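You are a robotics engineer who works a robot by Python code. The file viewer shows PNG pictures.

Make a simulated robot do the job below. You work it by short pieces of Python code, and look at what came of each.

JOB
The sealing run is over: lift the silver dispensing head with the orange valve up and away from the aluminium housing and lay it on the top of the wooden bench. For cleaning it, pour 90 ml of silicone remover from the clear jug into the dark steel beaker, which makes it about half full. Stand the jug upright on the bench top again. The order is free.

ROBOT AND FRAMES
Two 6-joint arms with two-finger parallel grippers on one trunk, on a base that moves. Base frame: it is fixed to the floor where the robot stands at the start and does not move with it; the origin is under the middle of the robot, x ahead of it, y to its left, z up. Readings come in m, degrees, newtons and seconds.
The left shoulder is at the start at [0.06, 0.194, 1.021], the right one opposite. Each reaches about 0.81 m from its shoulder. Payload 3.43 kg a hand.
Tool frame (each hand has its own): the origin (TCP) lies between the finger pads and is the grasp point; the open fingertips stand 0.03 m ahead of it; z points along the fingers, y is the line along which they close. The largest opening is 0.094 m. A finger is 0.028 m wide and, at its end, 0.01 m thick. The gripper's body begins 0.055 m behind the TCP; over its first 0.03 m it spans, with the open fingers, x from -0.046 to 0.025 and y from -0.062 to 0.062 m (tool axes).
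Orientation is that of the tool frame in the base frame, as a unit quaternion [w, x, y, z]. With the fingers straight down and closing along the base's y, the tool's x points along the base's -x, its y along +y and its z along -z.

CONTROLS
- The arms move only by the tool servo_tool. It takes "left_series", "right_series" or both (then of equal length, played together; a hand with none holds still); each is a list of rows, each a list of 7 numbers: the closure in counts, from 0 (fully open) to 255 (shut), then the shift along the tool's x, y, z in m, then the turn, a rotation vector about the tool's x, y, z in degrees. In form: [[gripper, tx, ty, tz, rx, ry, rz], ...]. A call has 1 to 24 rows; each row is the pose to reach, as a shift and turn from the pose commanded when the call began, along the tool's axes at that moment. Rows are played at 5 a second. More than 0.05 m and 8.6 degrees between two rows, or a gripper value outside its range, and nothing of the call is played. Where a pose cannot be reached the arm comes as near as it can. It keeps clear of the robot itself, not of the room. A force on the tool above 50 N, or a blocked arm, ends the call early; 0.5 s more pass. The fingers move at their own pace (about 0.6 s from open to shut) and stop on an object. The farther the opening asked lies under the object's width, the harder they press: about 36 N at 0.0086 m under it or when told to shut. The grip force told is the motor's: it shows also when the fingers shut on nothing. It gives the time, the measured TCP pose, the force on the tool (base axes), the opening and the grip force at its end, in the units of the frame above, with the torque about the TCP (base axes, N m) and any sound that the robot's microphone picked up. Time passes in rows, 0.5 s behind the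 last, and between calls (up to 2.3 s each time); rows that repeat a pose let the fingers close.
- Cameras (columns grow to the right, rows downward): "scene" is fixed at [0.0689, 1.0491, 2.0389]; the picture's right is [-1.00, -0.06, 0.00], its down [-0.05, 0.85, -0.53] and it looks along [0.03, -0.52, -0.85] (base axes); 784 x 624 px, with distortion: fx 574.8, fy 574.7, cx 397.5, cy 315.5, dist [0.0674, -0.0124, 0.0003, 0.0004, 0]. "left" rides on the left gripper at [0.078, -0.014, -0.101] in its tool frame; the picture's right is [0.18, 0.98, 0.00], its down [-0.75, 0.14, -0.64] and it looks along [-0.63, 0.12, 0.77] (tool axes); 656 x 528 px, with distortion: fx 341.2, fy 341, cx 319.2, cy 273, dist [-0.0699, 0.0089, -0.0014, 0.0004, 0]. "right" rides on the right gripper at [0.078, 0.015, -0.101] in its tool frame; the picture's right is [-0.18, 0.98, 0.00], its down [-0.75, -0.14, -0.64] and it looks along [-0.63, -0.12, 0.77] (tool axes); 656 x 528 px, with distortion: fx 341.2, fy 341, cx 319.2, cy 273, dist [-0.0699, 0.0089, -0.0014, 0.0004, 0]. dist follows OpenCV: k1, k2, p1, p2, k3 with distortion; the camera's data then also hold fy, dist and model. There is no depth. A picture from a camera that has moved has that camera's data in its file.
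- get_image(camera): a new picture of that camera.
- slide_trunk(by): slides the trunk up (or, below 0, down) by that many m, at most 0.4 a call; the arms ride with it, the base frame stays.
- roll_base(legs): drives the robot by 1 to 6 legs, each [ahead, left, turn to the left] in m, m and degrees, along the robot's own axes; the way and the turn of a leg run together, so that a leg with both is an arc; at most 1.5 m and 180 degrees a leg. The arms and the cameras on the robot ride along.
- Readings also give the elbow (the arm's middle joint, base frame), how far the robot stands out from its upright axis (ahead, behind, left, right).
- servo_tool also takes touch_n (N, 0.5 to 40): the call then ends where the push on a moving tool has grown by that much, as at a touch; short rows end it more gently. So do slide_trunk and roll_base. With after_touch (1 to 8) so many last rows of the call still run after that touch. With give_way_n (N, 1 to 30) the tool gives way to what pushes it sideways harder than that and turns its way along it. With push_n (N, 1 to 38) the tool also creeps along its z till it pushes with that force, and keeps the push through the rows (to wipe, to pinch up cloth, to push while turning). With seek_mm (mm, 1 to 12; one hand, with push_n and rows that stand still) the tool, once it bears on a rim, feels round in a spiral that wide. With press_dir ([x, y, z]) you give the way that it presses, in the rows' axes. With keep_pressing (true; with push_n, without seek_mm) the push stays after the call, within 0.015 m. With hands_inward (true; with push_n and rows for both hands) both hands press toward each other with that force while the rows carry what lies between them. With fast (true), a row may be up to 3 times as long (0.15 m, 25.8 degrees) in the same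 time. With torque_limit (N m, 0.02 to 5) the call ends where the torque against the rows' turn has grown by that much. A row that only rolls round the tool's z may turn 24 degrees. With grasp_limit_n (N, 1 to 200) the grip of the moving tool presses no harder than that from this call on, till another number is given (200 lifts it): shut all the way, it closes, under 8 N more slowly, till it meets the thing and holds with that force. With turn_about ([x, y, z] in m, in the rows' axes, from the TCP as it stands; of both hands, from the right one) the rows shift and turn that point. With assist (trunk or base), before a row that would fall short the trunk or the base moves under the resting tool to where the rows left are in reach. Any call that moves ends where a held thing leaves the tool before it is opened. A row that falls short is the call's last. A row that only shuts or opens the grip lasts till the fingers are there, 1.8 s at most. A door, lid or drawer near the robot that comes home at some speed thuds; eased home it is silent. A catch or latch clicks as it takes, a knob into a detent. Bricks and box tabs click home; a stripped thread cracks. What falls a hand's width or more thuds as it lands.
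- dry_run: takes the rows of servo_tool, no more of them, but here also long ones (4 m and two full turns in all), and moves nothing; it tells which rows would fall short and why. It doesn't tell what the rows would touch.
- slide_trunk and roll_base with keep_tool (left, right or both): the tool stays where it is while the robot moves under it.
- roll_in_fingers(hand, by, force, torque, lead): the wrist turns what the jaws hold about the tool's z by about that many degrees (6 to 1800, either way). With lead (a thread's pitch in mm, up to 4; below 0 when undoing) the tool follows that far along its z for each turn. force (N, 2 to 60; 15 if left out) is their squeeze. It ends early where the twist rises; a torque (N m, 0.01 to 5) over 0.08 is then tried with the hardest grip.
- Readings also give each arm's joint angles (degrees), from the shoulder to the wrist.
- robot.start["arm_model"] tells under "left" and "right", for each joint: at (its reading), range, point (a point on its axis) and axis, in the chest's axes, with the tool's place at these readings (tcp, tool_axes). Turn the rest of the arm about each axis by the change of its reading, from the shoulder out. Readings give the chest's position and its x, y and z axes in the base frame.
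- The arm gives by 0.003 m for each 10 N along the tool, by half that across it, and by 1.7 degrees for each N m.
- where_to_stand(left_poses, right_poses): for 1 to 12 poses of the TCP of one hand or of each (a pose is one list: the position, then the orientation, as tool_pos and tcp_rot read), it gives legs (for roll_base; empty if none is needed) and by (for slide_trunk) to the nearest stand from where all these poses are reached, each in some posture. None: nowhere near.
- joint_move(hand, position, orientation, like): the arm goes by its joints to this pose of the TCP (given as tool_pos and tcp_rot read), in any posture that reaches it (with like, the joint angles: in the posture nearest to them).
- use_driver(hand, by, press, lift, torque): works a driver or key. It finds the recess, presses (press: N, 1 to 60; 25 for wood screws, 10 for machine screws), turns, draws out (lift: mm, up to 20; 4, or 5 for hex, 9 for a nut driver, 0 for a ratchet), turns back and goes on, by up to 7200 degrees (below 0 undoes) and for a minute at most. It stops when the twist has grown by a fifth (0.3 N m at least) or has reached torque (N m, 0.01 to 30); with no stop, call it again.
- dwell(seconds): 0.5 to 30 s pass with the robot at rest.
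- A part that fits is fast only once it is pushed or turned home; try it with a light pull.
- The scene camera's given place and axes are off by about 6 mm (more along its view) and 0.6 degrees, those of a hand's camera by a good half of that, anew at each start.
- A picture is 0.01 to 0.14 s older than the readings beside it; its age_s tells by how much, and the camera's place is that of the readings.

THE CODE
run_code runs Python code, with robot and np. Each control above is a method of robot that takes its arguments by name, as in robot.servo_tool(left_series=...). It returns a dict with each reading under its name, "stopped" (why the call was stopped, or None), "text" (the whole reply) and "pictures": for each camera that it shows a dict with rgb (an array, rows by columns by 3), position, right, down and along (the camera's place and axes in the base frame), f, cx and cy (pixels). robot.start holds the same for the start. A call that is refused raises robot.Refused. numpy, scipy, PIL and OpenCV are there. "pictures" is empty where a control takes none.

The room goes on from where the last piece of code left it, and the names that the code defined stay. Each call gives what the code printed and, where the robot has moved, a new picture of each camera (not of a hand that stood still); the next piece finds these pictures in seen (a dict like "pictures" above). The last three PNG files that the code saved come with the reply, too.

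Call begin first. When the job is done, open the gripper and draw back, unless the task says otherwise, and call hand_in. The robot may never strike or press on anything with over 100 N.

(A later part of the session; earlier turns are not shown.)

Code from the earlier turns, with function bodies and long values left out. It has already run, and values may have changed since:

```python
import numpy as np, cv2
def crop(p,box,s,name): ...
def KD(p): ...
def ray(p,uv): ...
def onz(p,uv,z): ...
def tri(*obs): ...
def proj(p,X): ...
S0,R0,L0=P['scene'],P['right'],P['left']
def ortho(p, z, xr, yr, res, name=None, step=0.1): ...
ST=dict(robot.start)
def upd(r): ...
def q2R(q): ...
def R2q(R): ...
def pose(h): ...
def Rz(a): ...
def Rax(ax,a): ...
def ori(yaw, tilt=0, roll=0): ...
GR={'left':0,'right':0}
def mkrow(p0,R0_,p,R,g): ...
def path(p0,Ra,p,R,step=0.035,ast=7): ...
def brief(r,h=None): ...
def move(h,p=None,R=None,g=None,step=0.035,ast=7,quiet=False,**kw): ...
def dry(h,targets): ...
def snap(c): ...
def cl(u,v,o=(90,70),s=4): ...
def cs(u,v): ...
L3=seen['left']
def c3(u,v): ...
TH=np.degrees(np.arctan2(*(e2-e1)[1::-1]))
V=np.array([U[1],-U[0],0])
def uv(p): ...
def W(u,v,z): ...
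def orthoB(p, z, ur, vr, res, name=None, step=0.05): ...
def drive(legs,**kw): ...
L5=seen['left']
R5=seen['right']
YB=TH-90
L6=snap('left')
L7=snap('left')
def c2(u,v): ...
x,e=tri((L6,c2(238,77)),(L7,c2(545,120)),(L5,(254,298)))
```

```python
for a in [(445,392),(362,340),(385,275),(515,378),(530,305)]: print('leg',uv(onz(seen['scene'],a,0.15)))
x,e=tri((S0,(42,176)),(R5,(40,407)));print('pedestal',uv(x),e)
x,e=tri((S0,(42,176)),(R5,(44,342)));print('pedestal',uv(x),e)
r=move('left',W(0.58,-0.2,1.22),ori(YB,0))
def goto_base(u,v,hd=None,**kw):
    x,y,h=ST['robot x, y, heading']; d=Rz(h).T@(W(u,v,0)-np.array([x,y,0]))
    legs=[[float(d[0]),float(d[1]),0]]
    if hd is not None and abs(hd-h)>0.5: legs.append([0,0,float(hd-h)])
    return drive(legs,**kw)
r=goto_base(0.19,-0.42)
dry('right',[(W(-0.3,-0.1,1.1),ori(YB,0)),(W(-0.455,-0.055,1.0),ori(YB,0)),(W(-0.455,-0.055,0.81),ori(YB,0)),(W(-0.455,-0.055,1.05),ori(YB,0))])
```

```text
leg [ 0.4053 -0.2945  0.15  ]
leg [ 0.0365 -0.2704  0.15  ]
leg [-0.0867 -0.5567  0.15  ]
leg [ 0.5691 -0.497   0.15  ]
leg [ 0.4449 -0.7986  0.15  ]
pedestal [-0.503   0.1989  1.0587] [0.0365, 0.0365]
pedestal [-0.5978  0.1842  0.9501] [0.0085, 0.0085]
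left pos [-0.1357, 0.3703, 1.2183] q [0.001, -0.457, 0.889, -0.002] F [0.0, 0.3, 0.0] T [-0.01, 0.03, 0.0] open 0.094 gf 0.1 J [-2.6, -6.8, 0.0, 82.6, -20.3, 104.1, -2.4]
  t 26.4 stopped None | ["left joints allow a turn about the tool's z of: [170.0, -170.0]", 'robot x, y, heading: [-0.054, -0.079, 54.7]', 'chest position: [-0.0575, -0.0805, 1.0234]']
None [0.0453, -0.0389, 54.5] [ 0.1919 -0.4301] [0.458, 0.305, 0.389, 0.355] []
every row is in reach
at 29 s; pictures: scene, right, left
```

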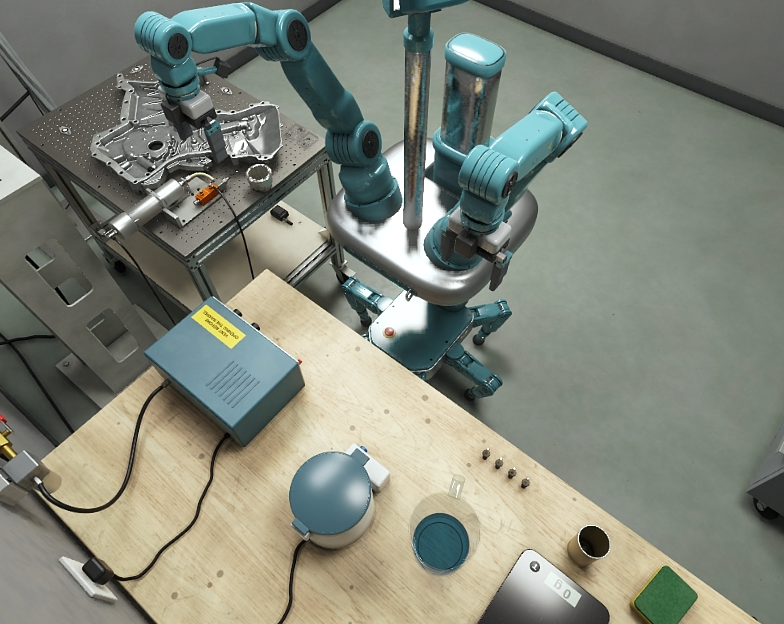

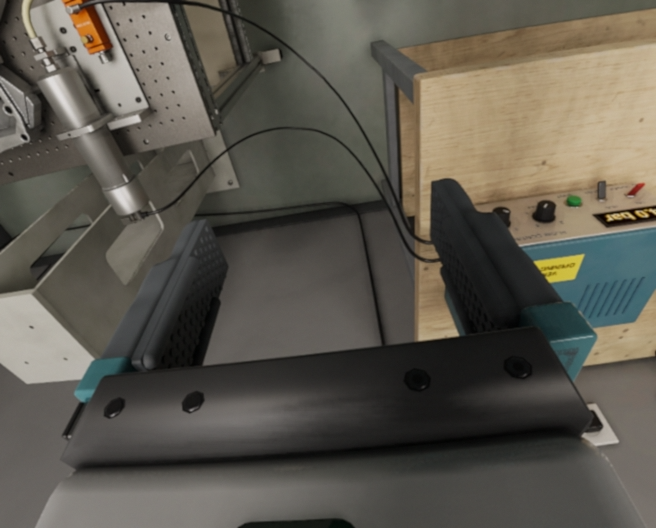

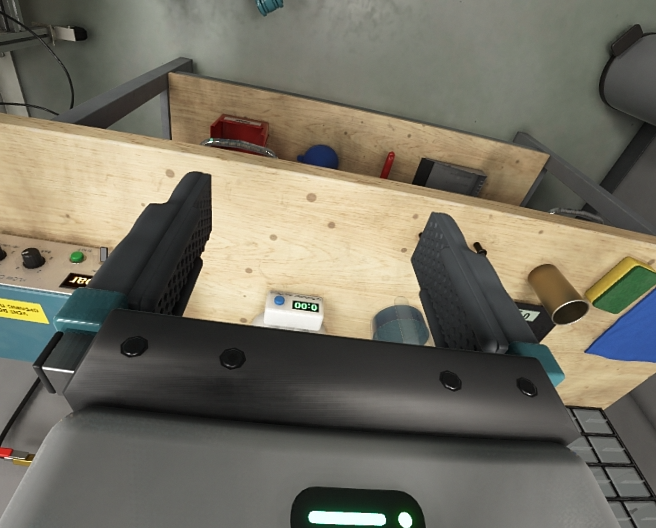

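```python
R6=seen['right']
x,e=tri((R6,(33,289)),(R5,(44,342)),(S0,(42,176)));print('pedestal',uv(x),e)
r=move('right',W(-0.36,-0.10,1.05),ori(YB,0))
R7=snap('right')
r=move('right',W(-0.455,-0.06,0.95),ori(YB,0))
R8=snap('right')
crop(R7,(100,0,500,350),3,'a.png')
crop(R8,(150,50,500,370),3,'b.png')
orthoB(R8,0.808,(-0.6,-0.3),(-0.25,0.2),0.0005,'c.png',0.025)
```

```text
pedestal [-0.6048  0.1812  0.9443] [0.0085, 0.0111, 0.0087]
right pos [0.6863, -0.0907, 1.0507] q [0.0, -0.462, 0.887, 0.002] F [-0.9, 0.1, 0.6] T [0.01, -0.04, -0.01] open 0.094 gf 0.0 J [44.0, 9.6, 0.0, 80.5, -14.6, 76.1, -42.6]
  t 31.9 stopped None | ["right joints allow a turn about the tool's z of: [210.0, -130.0]", 'robot x, y, heading: [0.0455, -0.0389, 54.5]', 'chest position: [0.0473, -0.0356, 1.022]']
right pos [0.7847, -0.1108, 0.9531] q [-0.001, -0.458, 0.889, -0.003] F [0.4, -0.7, 0.7] T [-0.03, -0.01, 0.02] open 0.094 gf 0.0 J [50.7, 33.3, 0.0, 56.9, -13.3, 74.4, -48.7]
  t 33.4 stopped None | ["right joints allow a turn about the tool's z of: [220.0, -120.0]", 'robot x, y, heading: [0.0454, -0.0389, 54.5]', 'chest position: [0.0481, -0.0347, 1.0218]']
at 33 s; pictures: scene, right, a.png, b.png, c.png
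```

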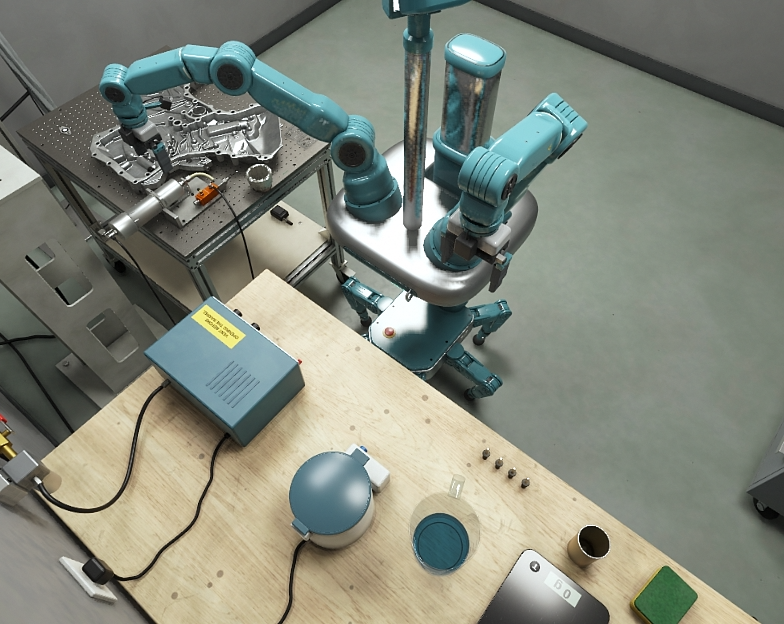

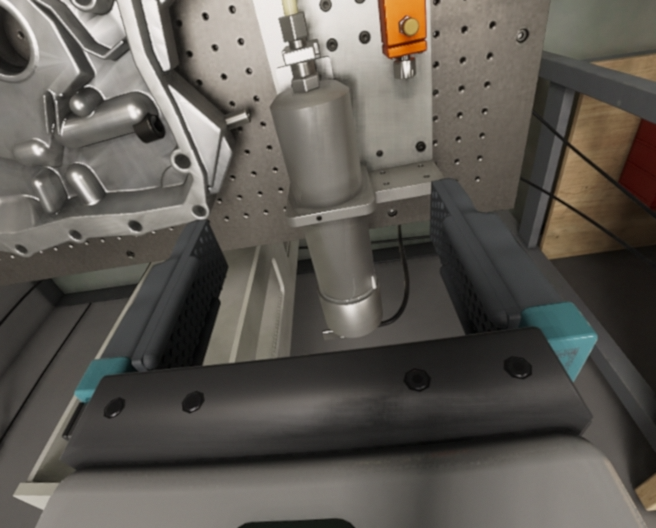

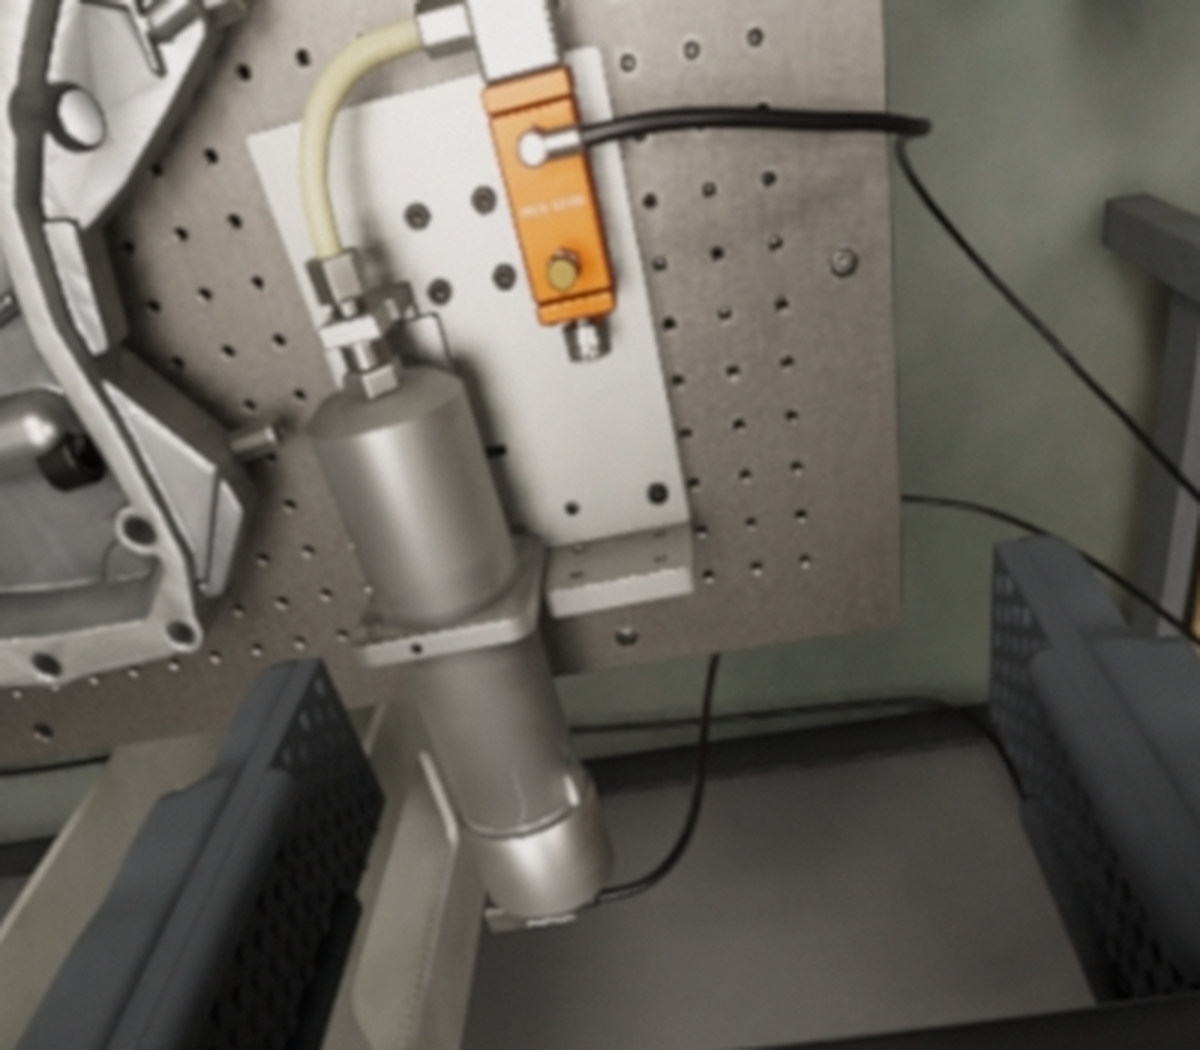

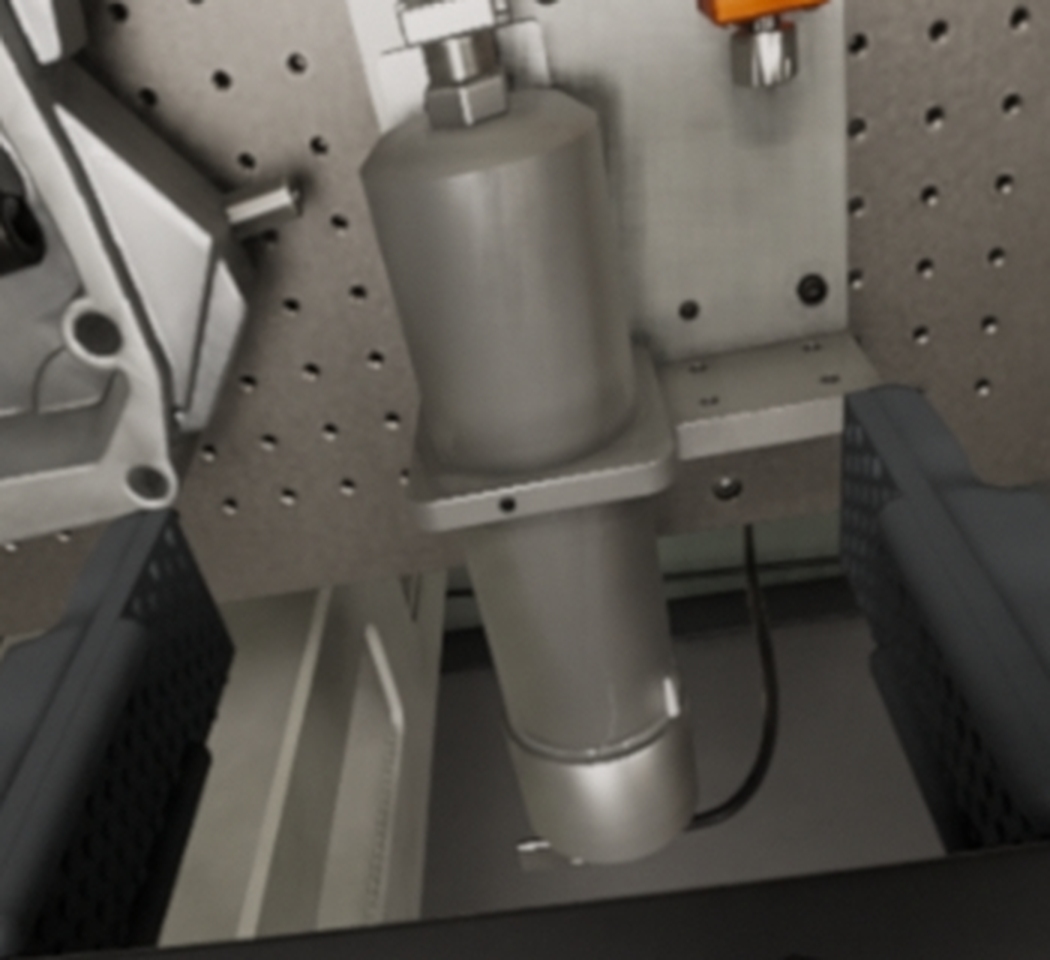

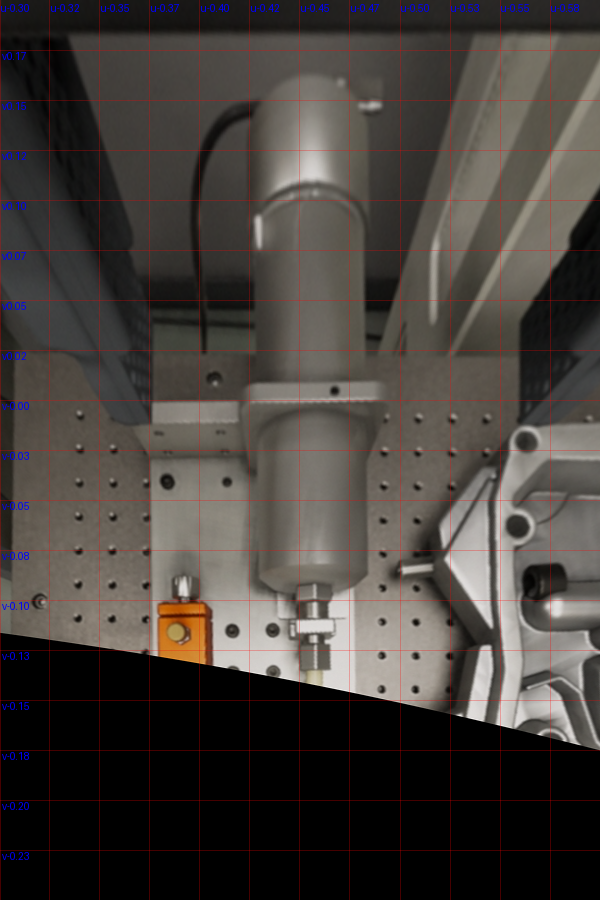

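```python
def a7(u,v): return cl(u,v,(100,0),3)
def a8(u,v): return cl(u,v,(150,50),3)
for n,a,b in [('nut',(377,382),(466,105)),('clamphole',(417,648),(507,504)),('hole',(657,493),(812,289)),('screw',(626,636),(727,487)),('pin',(272,438),(288,199)),('bump',(240,512),(243,305))]:
    x,e=tri((R7,a7(*a)),(R8,a8(*b)));print(n,uv(x),e)
r=move('right',W(-0.456,-0.05,0.88),ori(YB,0),g=40)
r=move('right',g=40)
crop(snap('right'),(100,0,550,370),2.5,'a.png')
```

```text
nut [-0.4574 -0.0948  0.8038] [0.0002, 0.0002]
clamphole [-0.4633 -0.0147  0.8408] [0.0002, 0.0002]
hole [-0.3757 -0.0271  0.773 ] [0.0, 0.0]
screw [-0.4013  0.0376  0.7627] [0.0001, 0.0001]
pin [-0.5068 -0.0795  0.7866] [0.0002, 0.0002]
bump [-0.5209 -0.0618  0.8052] [0.0001, 0.0001]
right pos [0.7961, -0.1049, 0.8776] q [0.001, -0.458, 0.889, 0.002] F [0.6, 0.0, -0.4] T [0.0, -0.01, 0.03] open 0.0789 gf 0.1 J [52.0, 40.2, 0.0, 58.6, -13.1, 65.8, -48.2]
  t 34.5 stopped None | ["right joints allow a turn about the tool's z of: [220.0, -120.0]", 'robot x, y, heading: [0.0454, -0.0389, 54.5]', 'chest position: [0.0483, -0.035, 1.0227]']
right pos [0.7956, -0.1049, 0.8779] q [0.001, -0.458, 0.889, 0.001] F [0.8, -0.3, 1.1] T [0.0, 0.0, -0.01] open 0.0789 gf 0.1 J [52.1, 40.1, 0.0, 58.7, -13.1, 65.6, -48.2]
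  t 35.1 stopped None | ["right joints allow a turn about the tool's z of: [220.0, -120.0]", 'robot x, y, heading: [0.0454, -0.0389, 54.5]', 'chest position: [0.0479, -0.035, 1.0227]']
at 35 s; pictures: scene, right, a.png
```

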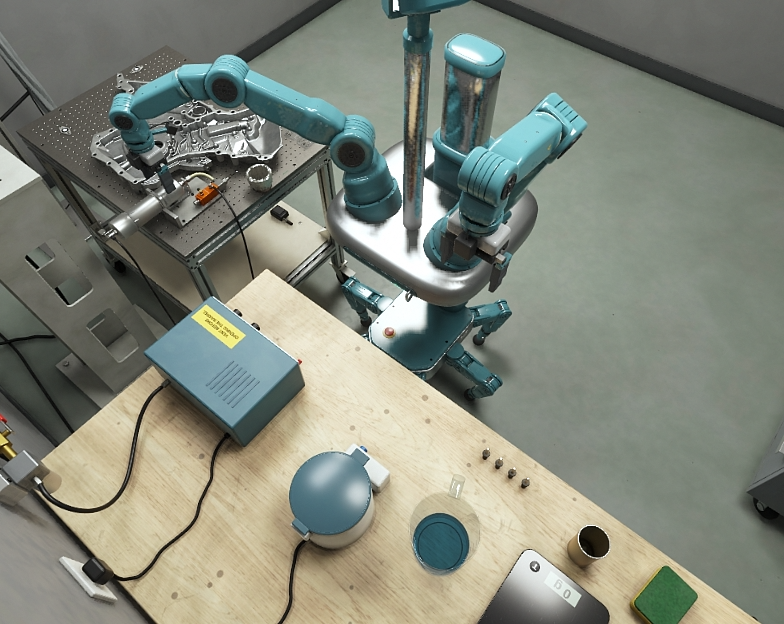

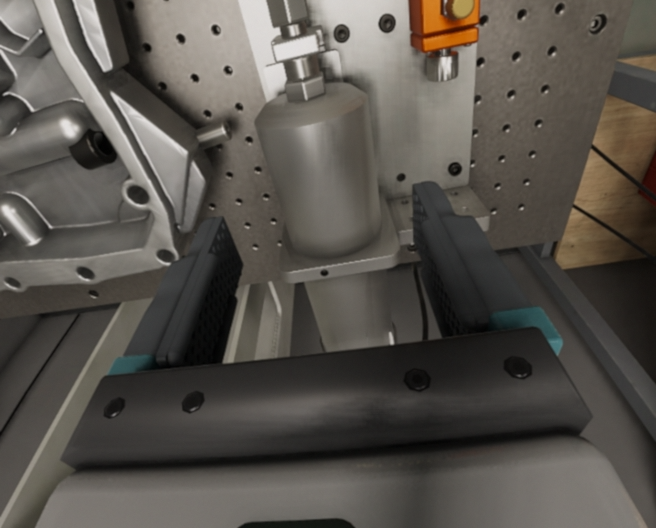

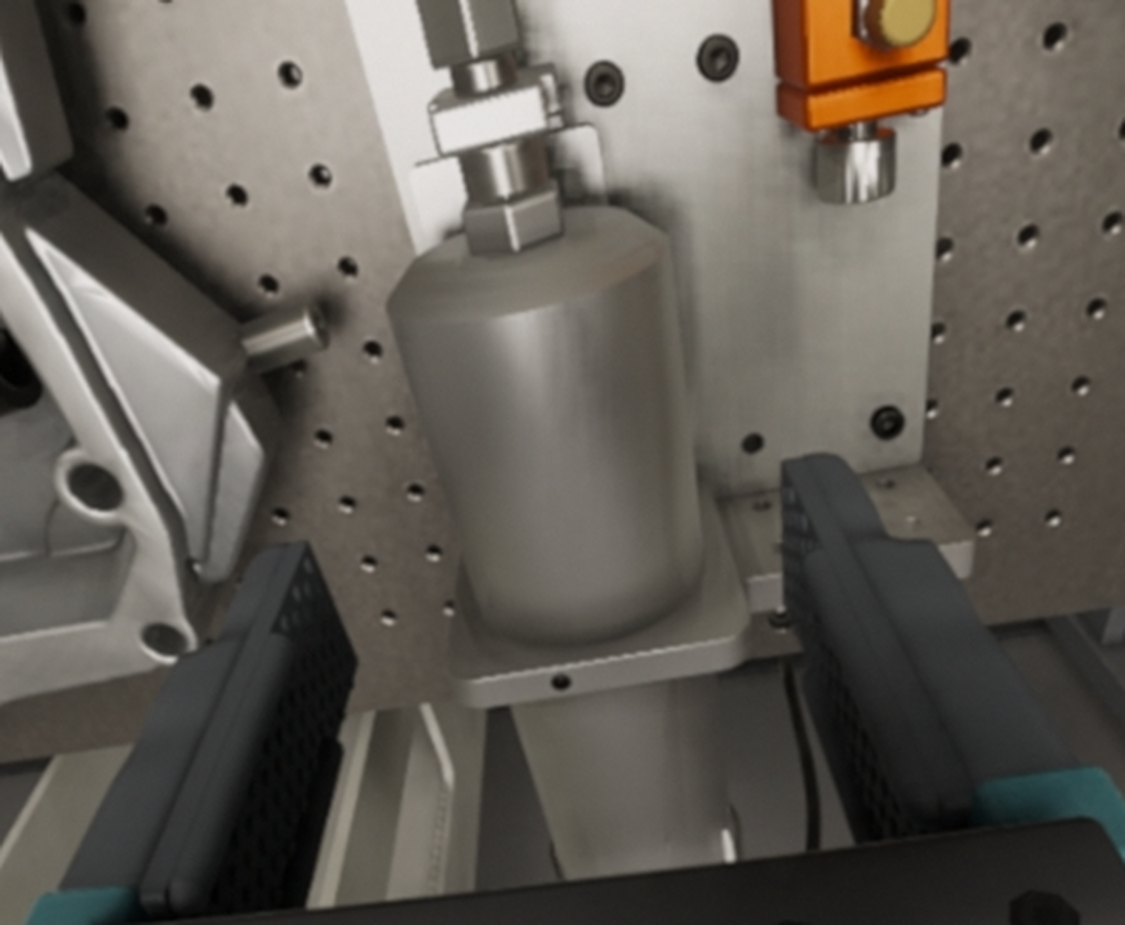

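```python
def dwell(s,h=None,q=False):
    r=upd(robot.dwell(seconds=s))
    if not q: brief(r,h)
    return r
def grip(h,g,n=2,**kw):
    GR[h]=g
    r=upd(robot.servo_tool(**{h+'_series':[[g,0,0,0,0,0,0]]*n},**kw));brief(r,h);return r
r=move('right',W(-0.456,-0.046,0.812),ori(YB,0),step=0.01,touch_n=5)
print(uv(pose('right')[0]))
if not r['stopped']:
    r=dwell(2,'right')
    r=grip('right',255,4)
```

```text
right pos [0.7954, -0.1001, 0.8105] q [0.001, -0.458, 0.889, 0.001] F [0.0, 0.5, 0.3] T [0.01, -0.03, 0.02] open 0.0789 gf 0.1 J [53.0, 46.3, 0.0, 60.3, -13.8, 58.0, -47.2]
  t 38.2 stopped None | ["right joints allow a turn about the tool's z of: [220.0, -120.0]", 'robot x, y, heading: [0.0454, -0.0389, 54.5]', 'chest position: [0.0482, -0.035, 1.0227]']
[-0.4552 -0.0458  0.8105]
right pos [0.7953, -0.0997, 0.8108] q [0.001, -0.458, 0.889, 0.001] F [-0.4, -0.4, 0.7] T [0.0, 0.02, -0.04] open 0.0789 gf 0.0 J [52.9, 46.2, 0.0, 60.3, -13.8, 57.9, -47.1]
  t 40.2 stopped None | ['robot x, y, heading: [0.0454, -0.0389, 54.5]', 'chest position: [0.048, -0.035, 1.0227]']
right pos [0.7954, -0.0998, 0.8118] q [0.001, -0.461, 0.887, 0.001] F [0.0, -0.4, 0.6] T [-0.01, -0.03, 0.1] open 0.0563 gf 35.2 J [52.9, 46.2, 0.0, 60.3, -13.9, 57.9, -47.6]
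  t 41.4 stopped None | ["right joints allow a turn about the tool's z of: [220.0, -120.0]", 'robot x, y, heading: [0.0454, -0.0389, 54.5]', 'chest position: [0.048, -0.035, 1.0227]']
at 41 s; pictures: scene, right
```

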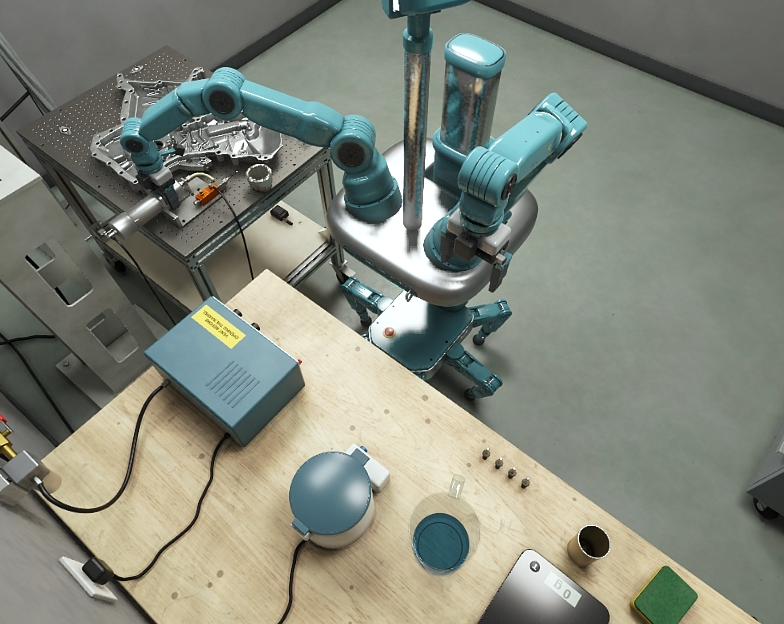

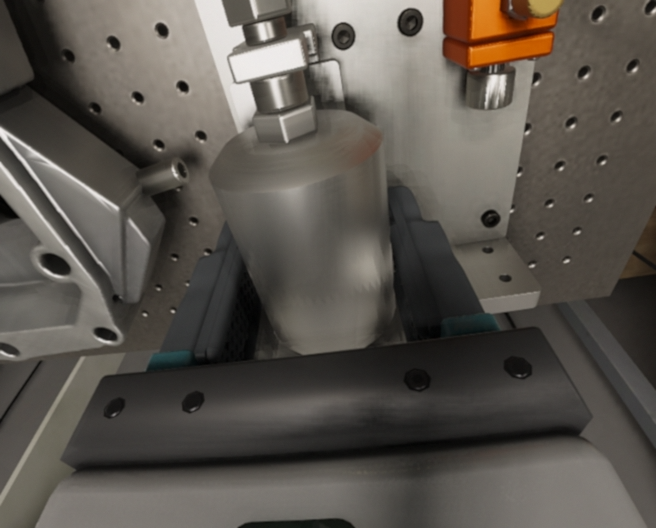

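```python
RG=seen['right'];pG,RGr=pose('right')
r=move('right',pG+[0,0,0.025],step=0.004)
r=dwell(2,'right')
```

```text
right pos [0.7959, -0.0987, 0.8358] q [0.0, -0.458, 0.889, -0.002] F [-0.1, -0.6, 0.5] T [-0.04, -0.02, 0.01] open 0.0592 gf 1.0 J [52.1, 43.8, 0.0, 60.2, -14.2, 60.7, -46.9]
  t 43.8 stopped None | ["right joints allow a turn about the tool's z of: [220.0, -120.0]", 'robot x, y, heading: [0.0454, -0.0389, 54.5]', 'chest position: [0.0479, -0.0351, 1.0228]']
right pos [0.7963, -0.0988, 0.8362] q [0.0, -0.459, 0.888, 0.0] F [4.2, 0.5, 2.4] T [0.03, 0.1, -0.01] open 0.053 gf 35.7 J [52.2, 43.7, 0.0, 60.1, -13.9, 60.8, -47.3]
  t 46.1 stopped None | ['robot x, y, heading: [0.0454, -0.0389, 54.5]', 'chest position: [0.0482, -0.035, 1.0227]']
at 46 s; pictures: scene, right
```

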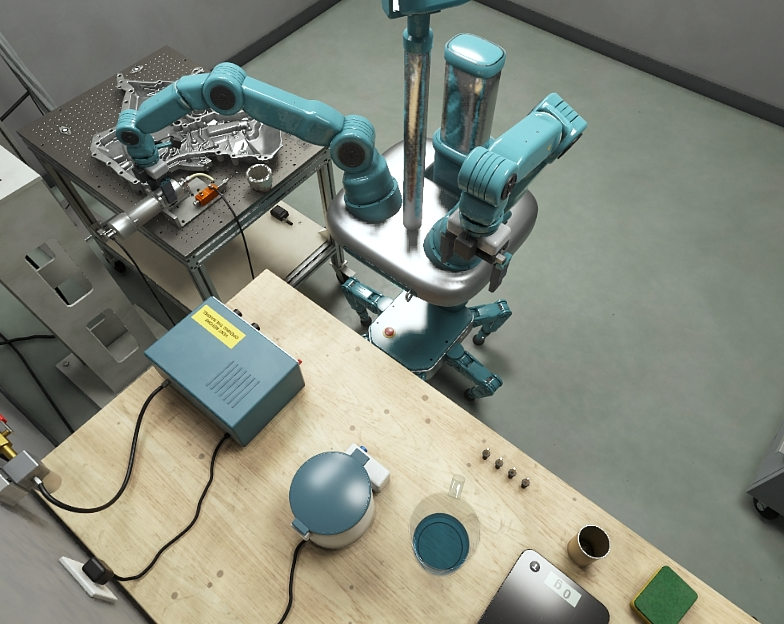

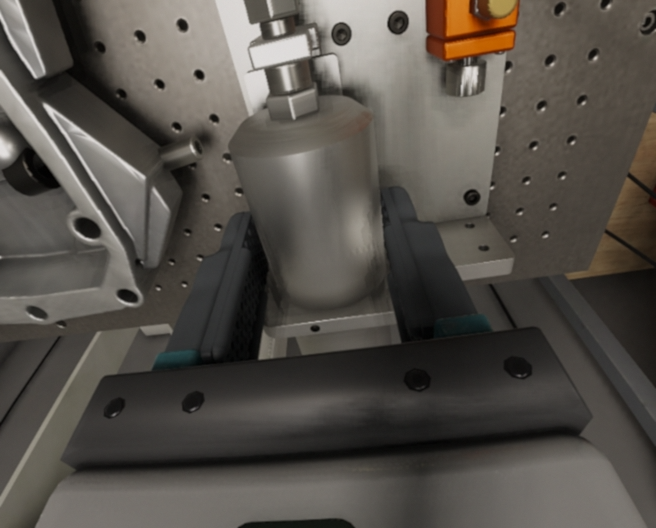

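```python
print(GR); print(r['text'])
r=grip('right',40,3)
r=move('right',W(-0.456,-0.046,0.812),ori(YB,0),step=0.01,touch_n=5)
if not r['stopped']:
    r=grip('right',255,4)
    r=dwell(2,'right')
    pG,RGr=pose('right')
    r=move('right',pG+[0,0,0.008],step=0.002)
    print(r['text'])
    r=dwell(2,'right')
```

```text
{'left': 0, 'right': 255}
time_s: 46.1
left_tool_pos: [-0.0308, 0.4167, 1.2185]
left_tcp_rot: [0.001, -0.457, 0.889, -0.002]
left_ft_force: [-0.6, 0.1, 0.8]
left_mean force: [0.02, -0.07, 0.06]
left_ft_torque: [0.0, -0.03, 0.01]
left_opening: 0.094
left_gripper_force: 0.2
left_joint angles: [-2.7, -6.7, 0.0, 82.5, -20.4, 104.2, -2.3]
left_elbow: [-0.1641, 0.192, 1.3232]
right_tool_pos: [0.7963, -0.0988, 0.8362]
right_tcp_rot: [0.0, -0.459, 0.888, 0.0]
right_ft_force: [4.2, 0.5, 2.4]
right_mean force: [3.4, -0.09, 1.94]
right_ft_torque: [0.03, 0.1, -0.01]
right_opening: 0.053
right_gripper_force: 35.7
right_joint angles: [52.2, 43.7, 0.0, 60.1, -13.9, 60.8, -47.3]
right_elbow: [0.5348, -0.123, 1.1482]
trunk travel left (down, up): [-0.451, 0.139]
robot x, y, heading: [0.0454, -0.0389, 54.5]
stands out: [0.435, 0.305, 0.389, 0.697]
chest position: [0.0482, -0.035, 1.0227]
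chest axes: [[0.5815, 0.8135, -0.0001], [-0.8135, 0.5815, 0.0001], [0.0001, 0.0, 1.0]]
right pos [0.7963, -0.0988, 0.8362] q [0.0, -0.459, 0.888, 0.0] F [0.5, 0.1, 0.2] T [0.03, -0.01, -0.04] open 0.0786 gf 0.1 J [52.2, 43.8, 0.0, 60.0, -13.9, 60.8, -47.3]
  t 47.5 stopped None | ["right joints allow a turn about the tool's z of: [220.0, -120.0]", 'robot x, y, heading: [0.0454, -0.0389, 54.5]', 'chest position: [0.048, -0.035, 1.0227]']
right pos [0.7946, -0.1013, 0.8097] q [0.0, -0.459, 0.888, 0.0] F [0.0, -0.1, 0.9] T [-0.01, -0.04, 0.03] open 0.0786 gf 0.0 J [53.1, 46.2, 0.0, 60.2, -14.0, 58.0, -47.6]
  t 49.0 stopped None | ["right joints allow a turn about the tool's z of: [220.0, -120.0]", 'robot x, y, heading: [0.0454, -0.0389, 54.5]', 'chest position: [0.0481, -0.035, 1.0227]']
right pos [0.7949, -0.1013, 0.8117] q [-0.001, -0.459, 0.888, 0.001] F [-0.5, 2.2, -0.7] T [0.05, -0.04, 0.01] open 0.0566 gf 35.7 J [53.1, 46.1, 0.0, 60.4, -14.0, 58.0, -47.5]
  t 50.1 stopped None | ["right joints allow a turn about the tool's z of: [220.0, -120.0]", 'robot x, y, heading: [0.0454, -0.0389, 54.5]', 'chest position: [0.048, -0.0348, 1.0227]']
right pos [0.7949, -0.1013, 0.8117] q [-0.001, -0.459, 0.888, 0.001] F [-0.8, 2.7, 0.4] T [0.03, -0.01, -0.04] open 0.0566 gf 36.0 J [53.1, 46.1, 0.0, 60.5, -14.0, 58.0, -47.5]
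  t 52.1 stopped None | ['robot x, y, heading: [0.0454, -0.0389, 54.5]', 'chest position: [0.048, -0.0348, 1.0227]']
right pos [0.7944, -0.1008, 0.8168] q [-0.002, -0.459, 0.888, 0.002] F [-0.7, 0.7, -6.1] T [-0.03, 0.01, 0.03] open 0.0533 gf 32.2 J [52.9, 45.6, 0.0, 60.2, -13.9, 59.0, -47.6]
  t 53.6 stopped None | ["right joints allow a turn about the tool's z of: [220.0, -120.0]", 'robot x, y, heading: [0.0454, -0.0389, 54.5]', 'chest position: [0.0485, -0.0351, 1.0227]']
time_s: 53.6
left_tool_pos: [-0.0304, 0.4166, 1.2187]
left_tcp_rot: [0.001, -0.457, 0.889, -0.001]
left_ft_force: [0.3, -0.2, 0.4]
left_ft_torque: [-0.01, -0.03, 0.0]
left_opening: 0.094
left_gripper_force: 0.0
left_joint angles: [-2.7, -6.6, 0.0, 82.4, -20.4, 104.2, -2.3]
left_elbow: [-0.1641, 0.192, 1.3232]
right_tool_pos: [0.7944, -0.1008, 0.8168]
right_tcp_rot: [-0.002, -0.459, 0.888, 0.002]
right_ft_force: [-0.7, 0.7, -6.1]
right_ft_torque: [-0.03, 0.01, 0.03]
right_opening: 0.0533
right_gripper_force: 32.2
right_joint angles: [52.9, 45.6, 0.0, 60.2, -13.9, 59.0, -47.6]
right_elbow: [0.5363, -0.1235, 1.1398]
right joints allow a turn about the tool's z of: [220.0, -120.0]
trunk travel left (down, up): [-0.451, 0.139]
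robot x, y, heading: [0.0454, -0.0389, 54.5]
stands out: [0.434, 0.305, 0.389, 0.7]
chest position: [0.0485, -0.0351, 1.0227]
chest axes: [[0.5815, 0.8135, -0.0002], [-0.8135, 0.5815, 0.0004], [0.0005, -0.0001, 1.0]]
right pos [0.7945, -0.1008, 0.8169] q [-0.002, -0.459, 0.888, 0.002] F [-0.4, -0.6, -5.7] T [0.11, 0.12, 0.05] open 0.0533 gf 32.4 J [52.9, 45.6, 0.0, 60.2, -13.8, 59.0, -47.7]
  t 55.6 stopped None | ['robot x, y, heading: [0.0454, -0.0389, 54.5]', 'chest position: [0.0485, -0.035, 1.0227]']
at 56 s; pictures: scene, right
```

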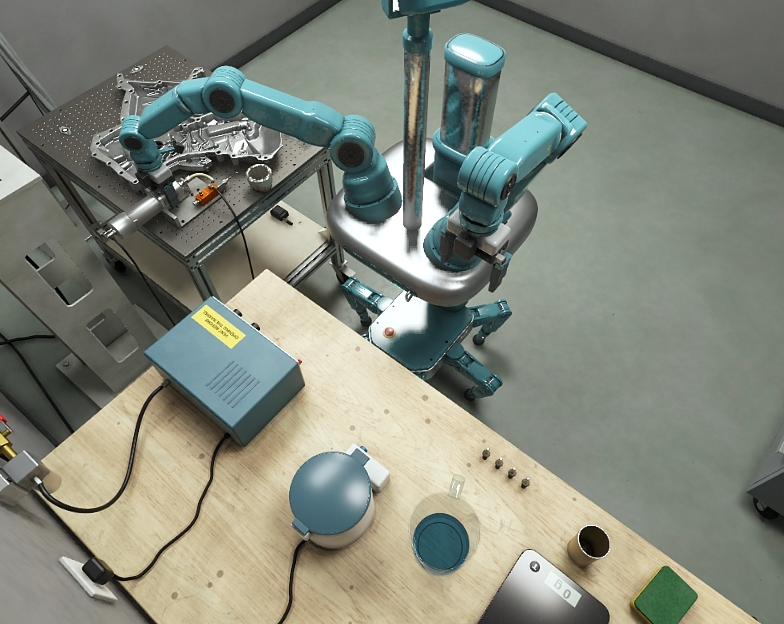

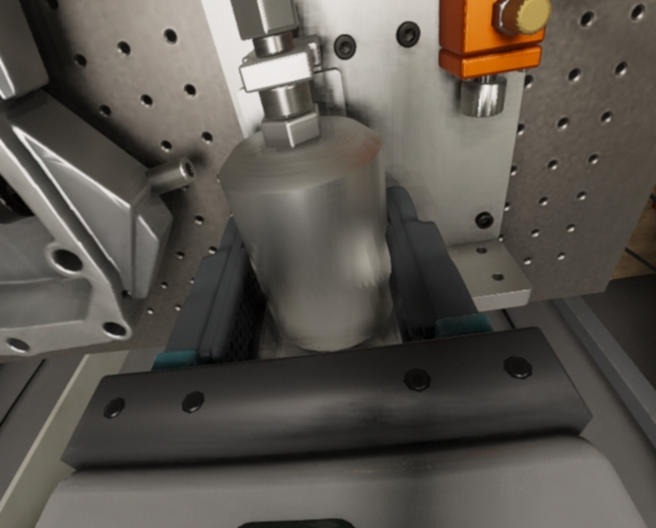

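```python
def st(h,r=None):
    r=r or ST
    print('uvz',uv(r[h+'_tool_pos']),'F',r.get(h+'_mean force') if 'mean force' in r['text'] else r[h+'_ft_force'],'T',r[h+'_ft_torque'],'open',r[h+'_opening'],'gf',r[h+'_gripper_force'],r['stopped'],[l for l in r['text'].split('\n') if not l.startswith(('left','right_','right joints','time_s','chest','stands out','trunk travel','robot x'))])
for dz in (0.014,0.022):
    r=move('right',pG+[0,0,dz],RGr,step=0.002,quiet=True);st('right',r)
    r=dwell(1.5,q=True);st('right',r)
    if r['right_gripper_force']<25: break
```

```text
uvz [-0.4564 -0.0462  0.8233] F [0.2, 0.0, -12.8] T [-0.2, -0.04, -0.07] open 0.0537 gf 32.9 None []
uvz [-0.4566 -0.0462  0.8235] F [0.13, 0.5, -11.54] T [-0.04, 0.02, -0.02] open 0.0537 gf 32.3 None []
uvz [-0.4564 -0.0474  0.8347] F [-0.8, 1.0, -10.9] T [0.19, -0.01, 0.07] open 0.0524 gf 29.3 None []
uvz [-0.4564 -0.0474  0.8345] F [-0.64, 0.55, -10.06] T [0.11, 0.12, -0.01] open 0.0526 gf 29.9 None []
at 62 s; pictures: scene, right
```

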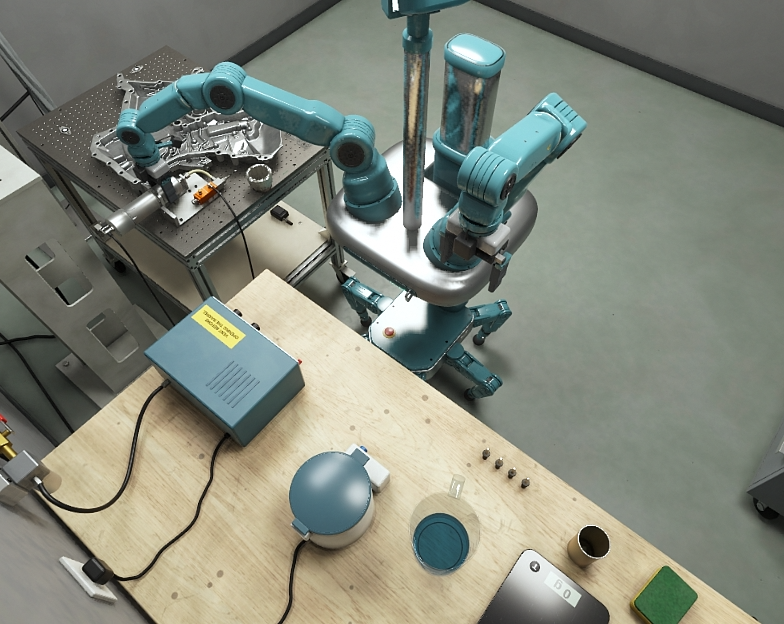

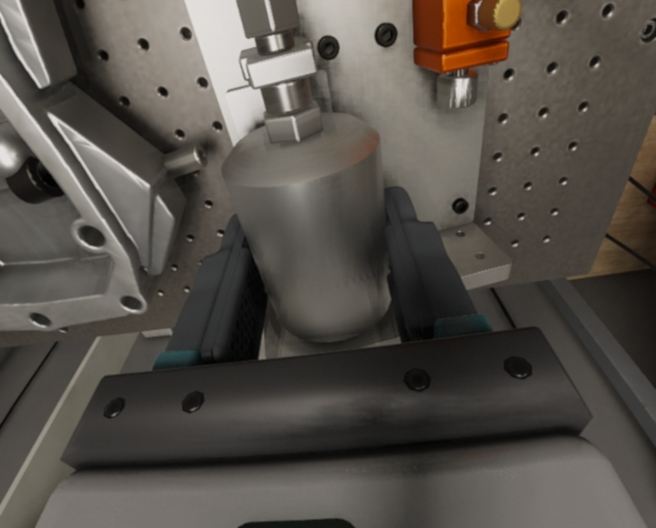

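```python
crop(seen['scene'],(80,130,280,270),5,'a.png')
for z in (0.824,0.817,0.813):
    p=pose('right')[0].copy();p[2]=z
    r=move('right',p,RGr,step=0.002,quiet=True);st('right',r)
    r=dwell(1.5,q=True);st('right',r)
    if r['right_mean force'][2]>-1.5: break
```

```text
uvz [-0.4566 -0.0465  0.8275] F [1.4, -2.1, -5.8] T [0.14, 0.28, 0.12] open 0.0532 gf 32.2 None []
uvz [-0.4559 -0.0469  0.8273] F [1.98, -1.49, -3.66] T [0.32, 0.44, 0.06] open 0.0532 gf 32.0 None []
uvz [-0.4561 -0.0467  0.8206] F [1.4, 0.6, 3.9] T [0.37, 0.28, -0.16] open 0.0536 gf 32.9 None []
uvz [-0.4561 -0.0467  0.8205] F [1.39, 1.18, 3.46] T [0.3, 0.36, 0.06] open 0.0536 gf 32.8 None []
at 68 s; pictures: scene, right, a.png
```

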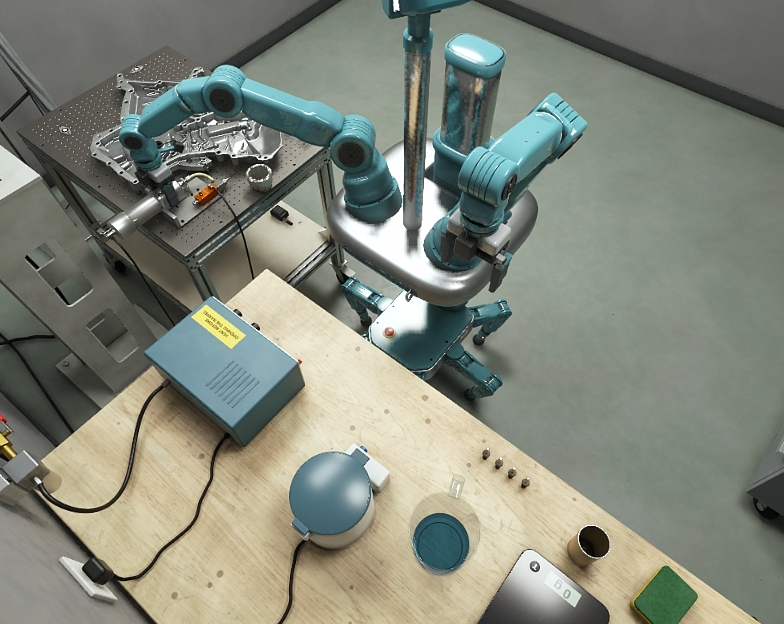

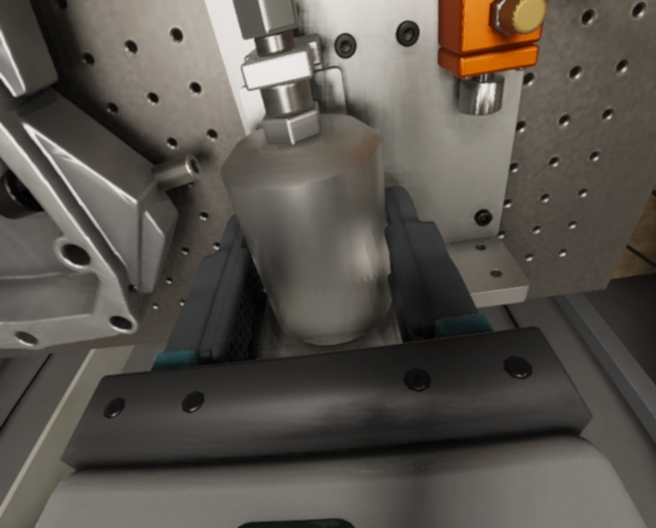

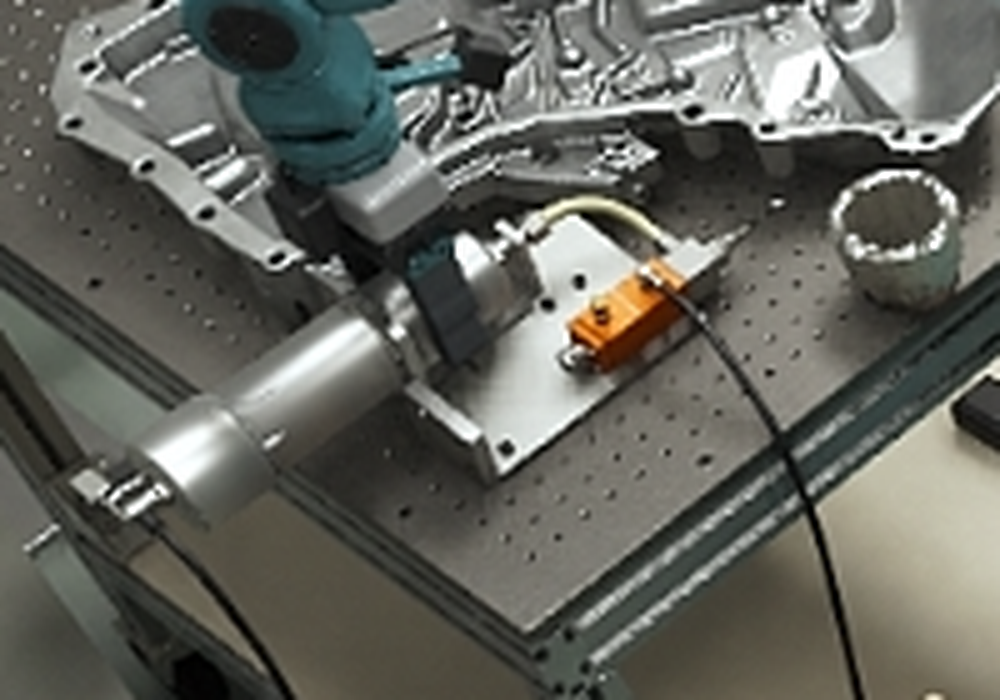

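```python
for g in (40,150,200,245):
    GR['right']=g
    r=upd(robot.servo_tool(right_series=[[g,0,0,0,0,0,0]]*4));st('right',r)
    r=dwell(1,q=True);st('right',r)
```

```text
uvz [-0.4561 -0.0467  0.8205] F [0.28, -0.02, -0.07] T [0.01, 0.02, 0.0] open 0.0796 gf 0.0 None []
uvz [-0.4561 -0.0467  0.8205] F [0.09, 0.02, 0.02] T [-0.02, 0.02, 0.01] open 0.0796 gf 0.0 None []
uvz [-0.4561 -0.0467  0.8205] F [-0.23, -0.2, 0.04] T [0.04, 0.08, -0.07] open 0.0533 gf 36.8 None []
uvz [-0.4561 -0.0467  0.8204] F [0.1, -0.04, 0.37] T [0.4, 0.46, 0.15] open 0.0533 gf 36.7 None []
uvz [-0.4561 -0.0467  0.8204] F [-0.41, -0.08, 0.2] T [-0.29, -0.49, -0.15] open 0.0533 gf 36.0 None []
uvz [-0.4561 -0.0467  0.8203] F [-0.75, 0.02, 0.23] T [0.09, -0.27, -0.07] open 0.0533 gf 35.9 None []
uvz [-0.4561 -0.0467  0.8203] F [-0.62, -0.2, 0.13] T [-0.31, -0.49, -0.21] open 0.0533 gf 36.2 None []
uvz [-0.4561 -0.0467  0.8203] F [-0.48, 0.06, 0.21] T [0.44, 0.45, 0.15] open 0.0533 gf 36.1 None []
at 77 s; pictures: scene
```

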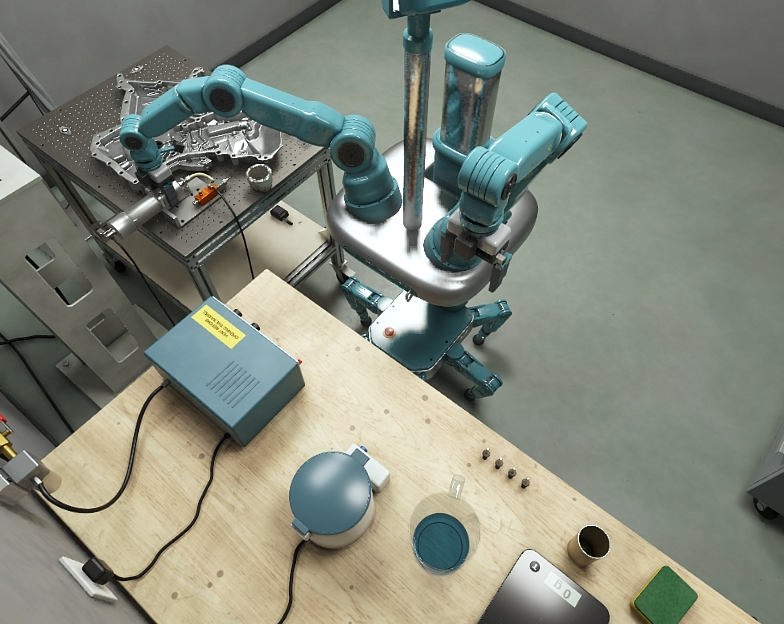

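```python
r=grip('right',40,3)
r=move('right',W(-0.456,-0.046,0.8155),ori(YB,0),step=0.004,touch_n=4)
print(uv(pose('right')[0]))
RG2=snap('right')
orthoB(RG2,0.773,(-0.55,-0.33),(-0.13,0.05),0.0003,'a.png',0.02)
def rotabout(p,R,c,ax,a):
    M=Rax(ax,a); return c+M@(p-c),M@R
pG,RGr=pose('right');E=W(-0.367,-0.046,0.762)
tg=[rotabout(pG,RGr,E,-V,a) for a in (15,30,45,55,65)]
dry('right',tg+[(tg[3][0]+[0,0,0.2],tg[3][1])])
```

```text
right pos [0.7956, -0.1014, 0.8203] q [0.002, -0.459, 0.889, -0.003] F [0.5, 0.1, 0.6] T [-0.03, -0.02, -0.02] open 0.0795 gf 0.0 J [52.9, 45.0, 0.0, 60.8, -14.2, 58.3, -47.2]
  t 77.6 stopped None | ["right joints allow a turn about the tool's z of: [220.0, -120.0]", 'robot x, y, heading: [0.0454, -0.0389, 54.5]', 'chest position: [0.047, -0.0357, 1.0225]']
right pos [0.7947, -0.1016, 0.8134] q [0.002, -0.459, 0.889, -0.003] F [-0.4, 0.1, -1.0] T [0.01, 0.0, 0.0] open 0.0795 gf 0.0 J [53.0, 45.6, 0.0, 61.1, -14.3, 57.4, -47.1]
  t 78.4 stopped None | ["right joints allow a turn about the tool's z of: [220.0, -120.0]", 'robot x, y, heading: [0.0454, -0.0389, 54.5]', 'chest position: [0.0471, -0.0357, 1.0225]']
[-0.4555 -0.0474  0.8134]
every row is in reach
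at 78 s; pictures: scene, right, a.png
```

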